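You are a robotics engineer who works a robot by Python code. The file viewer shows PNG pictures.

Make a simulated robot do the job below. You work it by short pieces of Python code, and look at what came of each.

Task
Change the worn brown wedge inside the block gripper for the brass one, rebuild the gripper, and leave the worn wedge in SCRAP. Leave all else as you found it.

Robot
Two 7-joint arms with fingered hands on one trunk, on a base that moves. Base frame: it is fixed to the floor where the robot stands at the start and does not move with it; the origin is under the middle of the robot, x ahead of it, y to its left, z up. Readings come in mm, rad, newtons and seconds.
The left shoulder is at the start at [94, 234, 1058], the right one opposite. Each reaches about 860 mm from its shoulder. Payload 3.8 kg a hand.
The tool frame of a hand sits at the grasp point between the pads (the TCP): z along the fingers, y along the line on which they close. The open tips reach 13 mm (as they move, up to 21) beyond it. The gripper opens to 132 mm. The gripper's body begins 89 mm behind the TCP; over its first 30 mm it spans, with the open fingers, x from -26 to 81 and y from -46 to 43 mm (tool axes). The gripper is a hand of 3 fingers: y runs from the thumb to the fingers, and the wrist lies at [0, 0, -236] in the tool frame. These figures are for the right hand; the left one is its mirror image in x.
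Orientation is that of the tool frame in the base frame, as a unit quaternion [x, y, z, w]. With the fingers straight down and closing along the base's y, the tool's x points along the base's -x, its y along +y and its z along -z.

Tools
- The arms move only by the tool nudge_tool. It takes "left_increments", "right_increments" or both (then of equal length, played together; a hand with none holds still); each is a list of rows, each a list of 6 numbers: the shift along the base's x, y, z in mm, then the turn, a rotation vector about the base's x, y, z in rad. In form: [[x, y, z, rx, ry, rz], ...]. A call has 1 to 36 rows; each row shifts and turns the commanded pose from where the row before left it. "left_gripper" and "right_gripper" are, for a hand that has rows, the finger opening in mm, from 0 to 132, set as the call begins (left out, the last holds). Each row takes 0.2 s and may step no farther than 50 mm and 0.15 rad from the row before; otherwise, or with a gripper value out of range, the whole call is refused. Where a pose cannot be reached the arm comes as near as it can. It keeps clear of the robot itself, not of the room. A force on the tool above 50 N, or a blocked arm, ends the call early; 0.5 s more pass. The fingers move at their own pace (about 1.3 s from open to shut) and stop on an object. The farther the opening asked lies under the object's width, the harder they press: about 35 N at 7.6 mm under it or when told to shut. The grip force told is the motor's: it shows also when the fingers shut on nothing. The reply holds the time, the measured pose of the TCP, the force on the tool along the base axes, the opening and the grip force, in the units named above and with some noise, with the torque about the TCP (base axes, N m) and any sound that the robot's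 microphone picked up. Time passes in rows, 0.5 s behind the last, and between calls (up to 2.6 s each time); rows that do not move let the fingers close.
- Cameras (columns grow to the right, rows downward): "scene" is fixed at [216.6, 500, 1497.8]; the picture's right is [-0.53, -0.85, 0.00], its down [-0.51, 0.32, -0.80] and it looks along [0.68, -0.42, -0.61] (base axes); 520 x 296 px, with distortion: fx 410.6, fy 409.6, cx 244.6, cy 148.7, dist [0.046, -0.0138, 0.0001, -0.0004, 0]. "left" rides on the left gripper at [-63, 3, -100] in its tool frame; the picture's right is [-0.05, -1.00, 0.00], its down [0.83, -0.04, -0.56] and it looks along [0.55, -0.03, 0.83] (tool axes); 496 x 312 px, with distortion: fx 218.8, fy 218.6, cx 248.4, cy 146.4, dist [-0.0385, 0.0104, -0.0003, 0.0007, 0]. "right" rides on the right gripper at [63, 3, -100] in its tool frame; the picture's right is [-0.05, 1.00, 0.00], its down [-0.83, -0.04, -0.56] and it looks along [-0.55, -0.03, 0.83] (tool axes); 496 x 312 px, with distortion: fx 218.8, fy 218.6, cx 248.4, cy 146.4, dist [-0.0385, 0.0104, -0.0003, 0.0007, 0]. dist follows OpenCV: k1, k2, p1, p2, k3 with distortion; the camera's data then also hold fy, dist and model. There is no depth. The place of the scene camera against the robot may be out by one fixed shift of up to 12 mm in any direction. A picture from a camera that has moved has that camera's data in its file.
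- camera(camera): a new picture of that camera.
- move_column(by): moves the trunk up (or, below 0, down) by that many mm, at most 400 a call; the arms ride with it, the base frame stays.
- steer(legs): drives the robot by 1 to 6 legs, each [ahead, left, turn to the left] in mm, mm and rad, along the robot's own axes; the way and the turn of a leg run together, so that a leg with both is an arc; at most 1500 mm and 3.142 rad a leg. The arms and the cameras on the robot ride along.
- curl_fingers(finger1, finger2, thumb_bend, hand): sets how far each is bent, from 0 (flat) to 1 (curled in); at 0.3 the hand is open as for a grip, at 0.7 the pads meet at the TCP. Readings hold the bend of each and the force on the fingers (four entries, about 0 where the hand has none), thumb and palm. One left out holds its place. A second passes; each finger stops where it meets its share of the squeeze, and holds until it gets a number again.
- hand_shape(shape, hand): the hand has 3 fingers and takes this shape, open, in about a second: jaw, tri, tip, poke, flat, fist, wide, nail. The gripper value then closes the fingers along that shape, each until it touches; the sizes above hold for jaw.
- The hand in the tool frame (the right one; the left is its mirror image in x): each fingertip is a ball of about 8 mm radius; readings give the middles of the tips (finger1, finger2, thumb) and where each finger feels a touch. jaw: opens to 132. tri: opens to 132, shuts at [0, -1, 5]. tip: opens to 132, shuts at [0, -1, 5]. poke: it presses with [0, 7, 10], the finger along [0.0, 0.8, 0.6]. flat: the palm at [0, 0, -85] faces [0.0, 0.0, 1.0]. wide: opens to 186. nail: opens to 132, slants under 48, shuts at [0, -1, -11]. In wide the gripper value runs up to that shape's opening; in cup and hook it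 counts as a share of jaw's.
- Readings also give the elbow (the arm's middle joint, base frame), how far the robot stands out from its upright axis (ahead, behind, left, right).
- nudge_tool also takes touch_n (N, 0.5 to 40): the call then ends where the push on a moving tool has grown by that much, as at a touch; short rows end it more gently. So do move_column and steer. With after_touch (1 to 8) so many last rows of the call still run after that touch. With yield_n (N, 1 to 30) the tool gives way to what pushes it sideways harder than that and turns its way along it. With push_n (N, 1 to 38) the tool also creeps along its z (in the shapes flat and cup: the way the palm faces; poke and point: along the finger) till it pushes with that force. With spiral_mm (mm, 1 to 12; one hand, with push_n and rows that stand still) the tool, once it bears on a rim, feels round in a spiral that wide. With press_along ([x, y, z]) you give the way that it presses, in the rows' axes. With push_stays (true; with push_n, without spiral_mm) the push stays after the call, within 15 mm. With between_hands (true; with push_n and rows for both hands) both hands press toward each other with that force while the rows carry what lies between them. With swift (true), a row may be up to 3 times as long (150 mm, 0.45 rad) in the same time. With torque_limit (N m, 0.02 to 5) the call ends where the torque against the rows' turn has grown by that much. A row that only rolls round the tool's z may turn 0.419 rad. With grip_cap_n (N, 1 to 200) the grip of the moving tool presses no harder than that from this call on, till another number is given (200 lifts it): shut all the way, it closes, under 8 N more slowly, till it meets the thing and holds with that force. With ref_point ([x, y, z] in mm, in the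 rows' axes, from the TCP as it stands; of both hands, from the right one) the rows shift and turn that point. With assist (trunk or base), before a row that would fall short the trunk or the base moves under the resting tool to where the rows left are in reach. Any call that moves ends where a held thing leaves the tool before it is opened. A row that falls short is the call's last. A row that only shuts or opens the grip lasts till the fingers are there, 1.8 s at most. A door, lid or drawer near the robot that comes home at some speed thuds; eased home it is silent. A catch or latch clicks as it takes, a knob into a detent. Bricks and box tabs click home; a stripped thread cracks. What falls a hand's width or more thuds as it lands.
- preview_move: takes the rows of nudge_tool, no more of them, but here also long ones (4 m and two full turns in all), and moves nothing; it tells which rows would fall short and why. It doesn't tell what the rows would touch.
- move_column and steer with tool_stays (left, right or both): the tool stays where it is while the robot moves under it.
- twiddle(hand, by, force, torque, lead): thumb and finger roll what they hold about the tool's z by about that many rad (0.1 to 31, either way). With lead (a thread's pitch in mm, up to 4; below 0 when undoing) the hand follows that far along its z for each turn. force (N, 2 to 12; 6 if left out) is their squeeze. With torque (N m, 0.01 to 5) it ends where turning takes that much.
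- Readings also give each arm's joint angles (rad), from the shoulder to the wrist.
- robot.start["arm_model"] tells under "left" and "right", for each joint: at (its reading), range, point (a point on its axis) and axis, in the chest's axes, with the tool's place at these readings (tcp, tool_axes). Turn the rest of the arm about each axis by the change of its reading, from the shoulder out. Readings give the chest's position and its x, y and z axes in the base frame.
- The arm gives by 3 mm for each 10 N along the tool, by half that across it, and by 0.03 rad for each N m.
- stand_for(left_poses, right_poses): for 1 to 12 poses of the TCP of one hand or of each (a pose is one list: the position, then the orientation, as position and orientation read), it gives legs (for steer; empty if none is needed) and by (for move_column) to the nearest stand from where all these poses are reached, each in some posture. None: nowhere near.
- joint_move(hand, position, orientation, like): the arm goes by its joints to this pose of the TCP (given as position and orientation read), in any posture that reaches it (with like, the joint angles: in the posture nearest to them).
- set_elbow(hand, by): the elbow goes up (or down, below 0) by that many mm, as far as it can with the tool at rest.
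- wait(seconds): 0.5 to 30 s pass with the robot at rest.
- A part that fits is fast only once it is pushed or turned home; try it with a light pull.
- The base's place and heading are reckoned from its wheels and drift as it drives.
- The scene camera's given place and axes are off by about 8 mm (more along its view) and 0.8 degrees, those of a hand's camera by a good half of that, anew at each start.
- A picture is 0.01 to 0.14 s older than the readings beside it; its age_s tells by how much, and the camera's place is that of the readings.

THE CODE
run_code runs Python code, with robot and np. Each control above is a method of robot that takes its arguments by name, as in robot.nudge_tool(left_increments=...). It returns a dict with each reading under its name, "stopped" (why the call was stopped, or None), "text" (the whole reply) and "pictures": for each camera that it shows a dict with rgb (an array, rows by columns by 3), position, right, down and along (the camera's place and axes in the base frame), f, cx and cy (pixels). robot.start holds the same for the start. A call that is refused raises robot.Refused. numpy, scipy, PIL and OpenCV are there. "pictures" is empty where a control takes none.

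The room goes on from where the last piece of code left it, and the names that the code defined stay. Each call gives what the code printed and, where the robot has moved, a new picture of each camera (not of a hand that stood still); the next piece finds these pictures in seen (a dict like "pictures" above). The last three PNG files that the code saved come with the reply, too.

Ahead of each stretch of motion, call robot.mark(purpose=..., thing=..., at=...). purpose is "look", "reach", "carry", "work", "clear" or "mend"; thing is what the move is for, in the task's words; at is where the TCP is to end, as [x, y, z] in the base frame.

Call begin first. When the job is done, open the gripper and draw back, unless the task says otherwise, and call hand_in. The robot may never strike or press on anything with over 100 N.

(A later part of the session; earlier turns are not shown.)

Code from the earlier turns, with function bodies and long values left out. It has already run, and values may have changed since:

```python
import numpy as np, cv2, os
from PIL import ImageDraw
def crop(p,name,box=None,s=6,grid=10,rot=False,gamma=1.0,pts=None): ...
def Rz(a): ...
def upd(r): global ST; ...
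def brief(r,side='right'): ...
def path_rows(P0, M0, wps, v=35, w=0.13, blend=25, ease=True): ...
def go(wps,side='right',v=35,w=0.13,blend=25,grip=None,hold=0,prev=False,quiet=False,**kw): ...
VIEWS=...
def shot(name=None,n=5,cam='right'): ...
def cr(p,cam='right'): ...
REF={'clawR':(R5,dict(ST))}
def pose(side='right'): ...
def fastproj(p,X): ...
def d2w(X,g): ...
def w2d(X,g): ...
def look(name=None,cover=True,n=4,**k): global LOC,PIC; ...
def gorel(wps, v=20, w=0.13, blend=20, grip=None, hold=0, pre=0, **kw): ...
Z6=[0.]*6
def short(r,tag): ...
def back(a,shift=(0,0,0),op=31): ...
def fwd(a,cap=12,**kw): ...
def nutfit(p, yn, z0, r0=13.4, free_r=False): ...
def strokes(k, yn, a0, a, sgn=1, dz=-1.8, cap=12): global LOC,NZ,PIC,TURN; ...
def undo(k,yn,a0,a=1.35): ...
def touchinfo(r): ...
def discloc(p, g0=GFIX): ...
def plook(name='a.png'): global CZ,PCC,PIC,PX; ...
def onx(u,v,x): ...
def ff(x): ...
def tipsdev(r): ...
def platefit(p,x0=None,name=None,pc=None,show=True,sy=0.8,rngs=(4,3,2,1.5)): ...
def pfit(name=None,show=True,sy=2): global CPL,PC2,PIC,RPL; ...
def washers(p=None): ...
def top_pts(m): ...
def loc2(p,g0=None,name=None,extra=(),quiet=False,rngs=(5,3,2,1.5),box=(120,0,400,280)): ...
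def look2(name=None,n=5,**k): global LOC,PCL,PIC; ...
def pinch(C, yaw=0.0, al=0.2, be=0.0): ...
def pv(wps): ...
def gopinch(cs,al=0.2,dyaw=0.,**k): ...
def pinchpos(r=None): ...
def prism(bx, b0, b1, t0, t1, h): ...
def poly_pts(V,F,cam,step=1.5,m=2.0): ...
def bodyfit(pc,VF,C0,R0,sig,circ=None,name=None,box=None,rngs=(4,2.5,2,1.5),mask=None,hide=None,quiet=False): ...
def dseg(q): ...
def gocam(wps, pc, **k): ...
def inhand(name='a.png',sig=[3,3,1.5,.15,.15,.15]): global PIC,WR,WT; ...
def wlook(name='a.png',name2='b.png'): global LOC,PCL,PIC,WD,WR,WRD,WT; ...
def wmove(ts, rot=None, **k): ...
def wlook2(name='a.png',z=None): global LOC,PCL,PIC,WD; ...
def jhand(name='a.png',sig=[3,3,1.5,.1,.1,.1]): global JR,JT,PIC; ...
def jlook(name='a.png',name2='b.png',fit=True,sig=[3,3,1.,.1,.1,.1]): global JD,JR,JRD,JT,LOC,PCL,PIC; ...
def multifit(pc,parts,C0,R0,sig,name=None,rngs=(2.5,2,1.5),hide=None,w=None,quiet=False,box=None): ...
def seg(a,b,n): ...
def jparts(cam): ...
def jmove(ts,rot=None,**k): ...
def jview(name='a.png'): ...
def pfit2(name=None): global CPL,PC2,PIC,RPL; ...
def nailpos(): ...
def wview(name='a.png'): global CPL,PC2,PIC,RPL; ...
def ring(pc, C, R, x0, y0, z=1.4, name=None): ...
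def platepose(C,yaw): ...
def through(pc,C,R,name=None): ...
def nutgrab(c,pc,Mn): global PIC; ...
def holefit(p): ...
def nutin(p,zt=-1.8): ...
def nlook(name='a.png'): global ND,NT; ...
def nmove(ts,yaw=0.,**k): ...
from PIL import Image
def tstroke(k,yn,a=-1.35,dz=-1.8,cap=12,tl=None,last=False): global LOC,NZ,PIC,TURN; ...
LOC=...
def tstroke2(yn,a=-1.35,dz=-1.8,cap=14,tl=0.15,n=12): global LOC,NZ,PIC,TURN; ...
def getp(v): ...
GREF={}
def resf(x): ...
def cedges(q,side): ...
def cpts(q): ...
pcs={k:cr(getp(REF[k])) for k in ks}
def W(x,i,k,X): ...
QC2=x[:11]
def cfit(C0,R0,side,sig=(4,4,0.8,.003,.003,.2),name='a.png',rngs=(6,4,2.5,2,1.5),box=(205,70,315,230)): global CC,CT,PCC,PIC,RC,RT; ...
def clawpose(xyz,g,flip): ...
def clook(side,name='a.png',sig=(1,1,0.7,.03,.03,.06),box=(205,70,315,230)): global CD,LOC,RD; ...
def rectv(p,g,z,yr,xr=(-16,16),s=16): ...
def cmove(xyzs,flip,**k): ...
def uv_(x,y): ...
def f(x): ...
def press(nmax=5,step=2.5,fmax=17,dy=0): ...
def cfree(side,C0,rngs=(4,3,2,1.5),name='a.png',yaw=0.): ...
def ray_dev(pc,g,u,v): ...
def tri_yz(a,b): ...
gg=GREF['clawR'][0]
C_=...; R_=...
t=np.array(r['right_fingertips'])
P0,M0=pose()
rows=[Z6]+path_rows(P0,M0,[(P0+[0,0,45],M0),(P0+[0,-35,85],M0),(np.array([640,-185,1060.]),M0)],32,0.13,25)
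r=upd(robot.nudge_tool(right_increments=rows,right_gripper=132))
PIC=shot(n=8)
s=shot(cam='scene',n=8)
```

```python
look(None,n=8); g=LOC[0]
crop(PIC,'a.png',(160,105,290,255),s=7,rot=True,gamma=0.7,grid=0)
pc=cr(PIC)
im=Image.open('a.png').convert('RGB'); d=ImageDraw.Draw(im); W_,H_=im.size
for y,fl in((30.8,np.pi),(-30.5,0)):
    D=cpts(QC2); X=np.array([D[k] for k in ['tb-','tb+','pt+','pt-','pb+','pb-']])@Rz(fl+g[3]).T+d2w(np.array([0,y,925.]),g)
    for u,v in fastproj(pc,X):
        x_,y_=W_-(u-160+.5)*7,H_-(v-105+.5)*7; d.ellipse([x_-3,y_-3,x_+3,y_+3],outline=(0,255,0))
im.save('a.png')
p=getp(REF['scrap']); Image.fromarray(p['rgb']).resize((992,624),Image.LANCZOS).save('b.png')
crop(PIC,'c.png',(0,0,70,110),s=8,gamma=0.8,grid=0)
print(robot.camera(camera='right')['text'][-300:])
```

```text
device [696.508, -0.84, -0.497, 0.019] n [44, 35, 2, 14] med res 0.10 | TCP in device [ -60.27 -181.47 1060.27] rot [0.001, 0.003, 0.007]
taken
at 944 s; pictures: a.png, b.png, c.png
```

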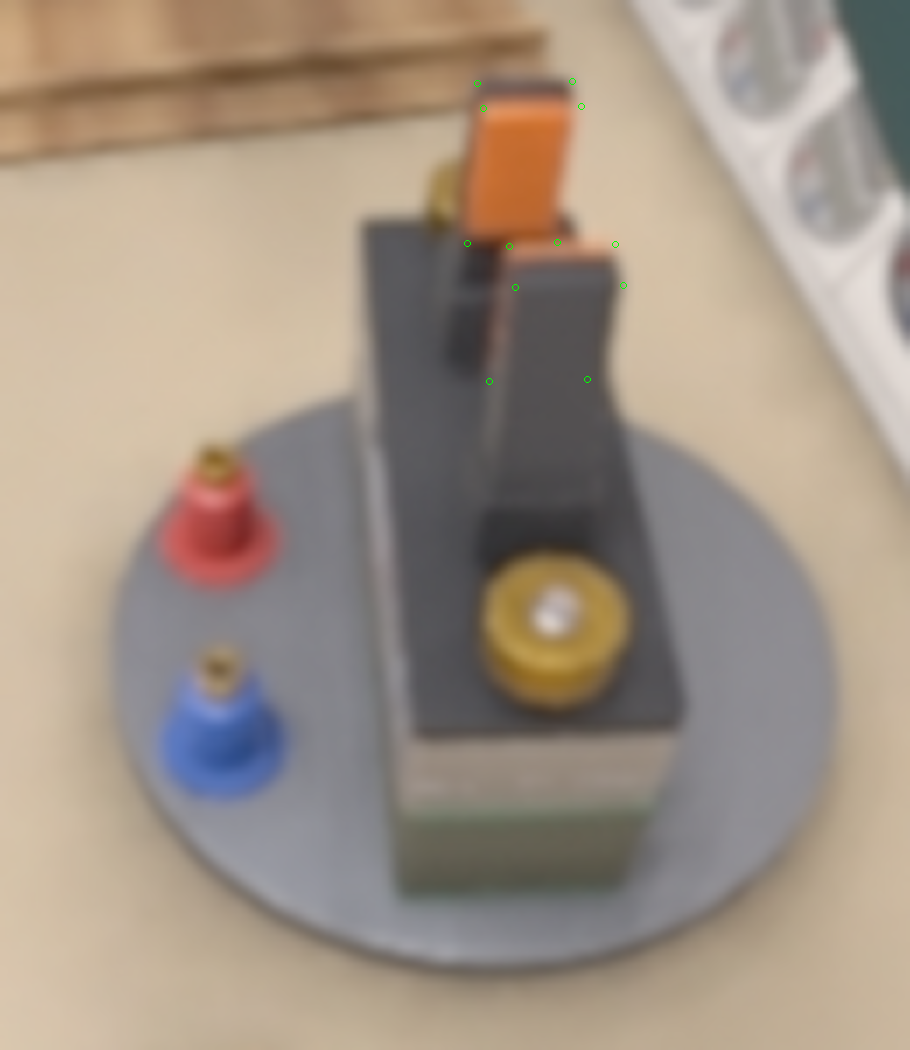

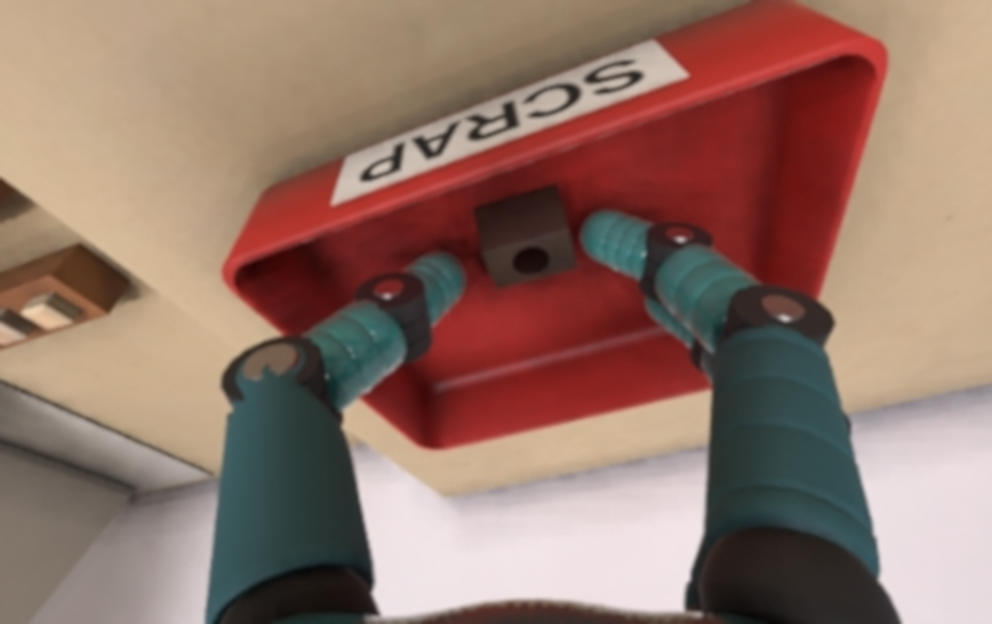

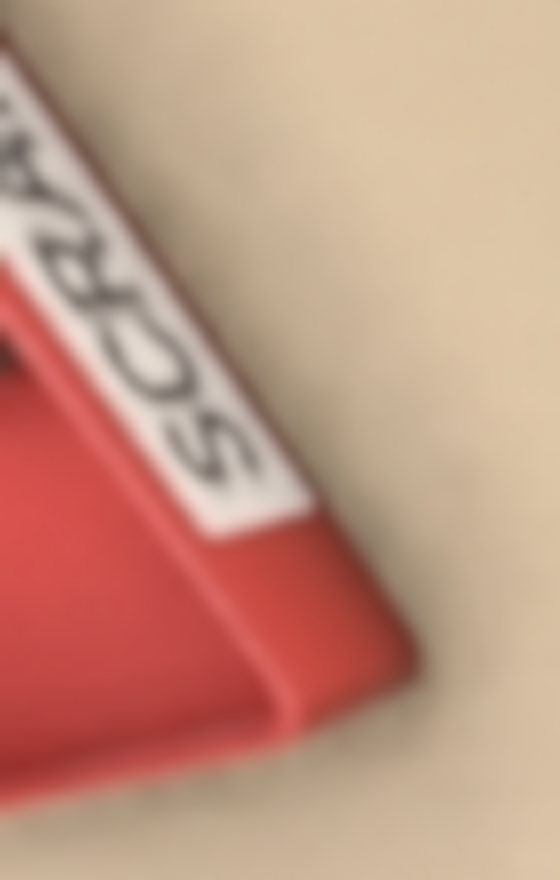

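Request:
hand_in()

```text
Handed in.
```

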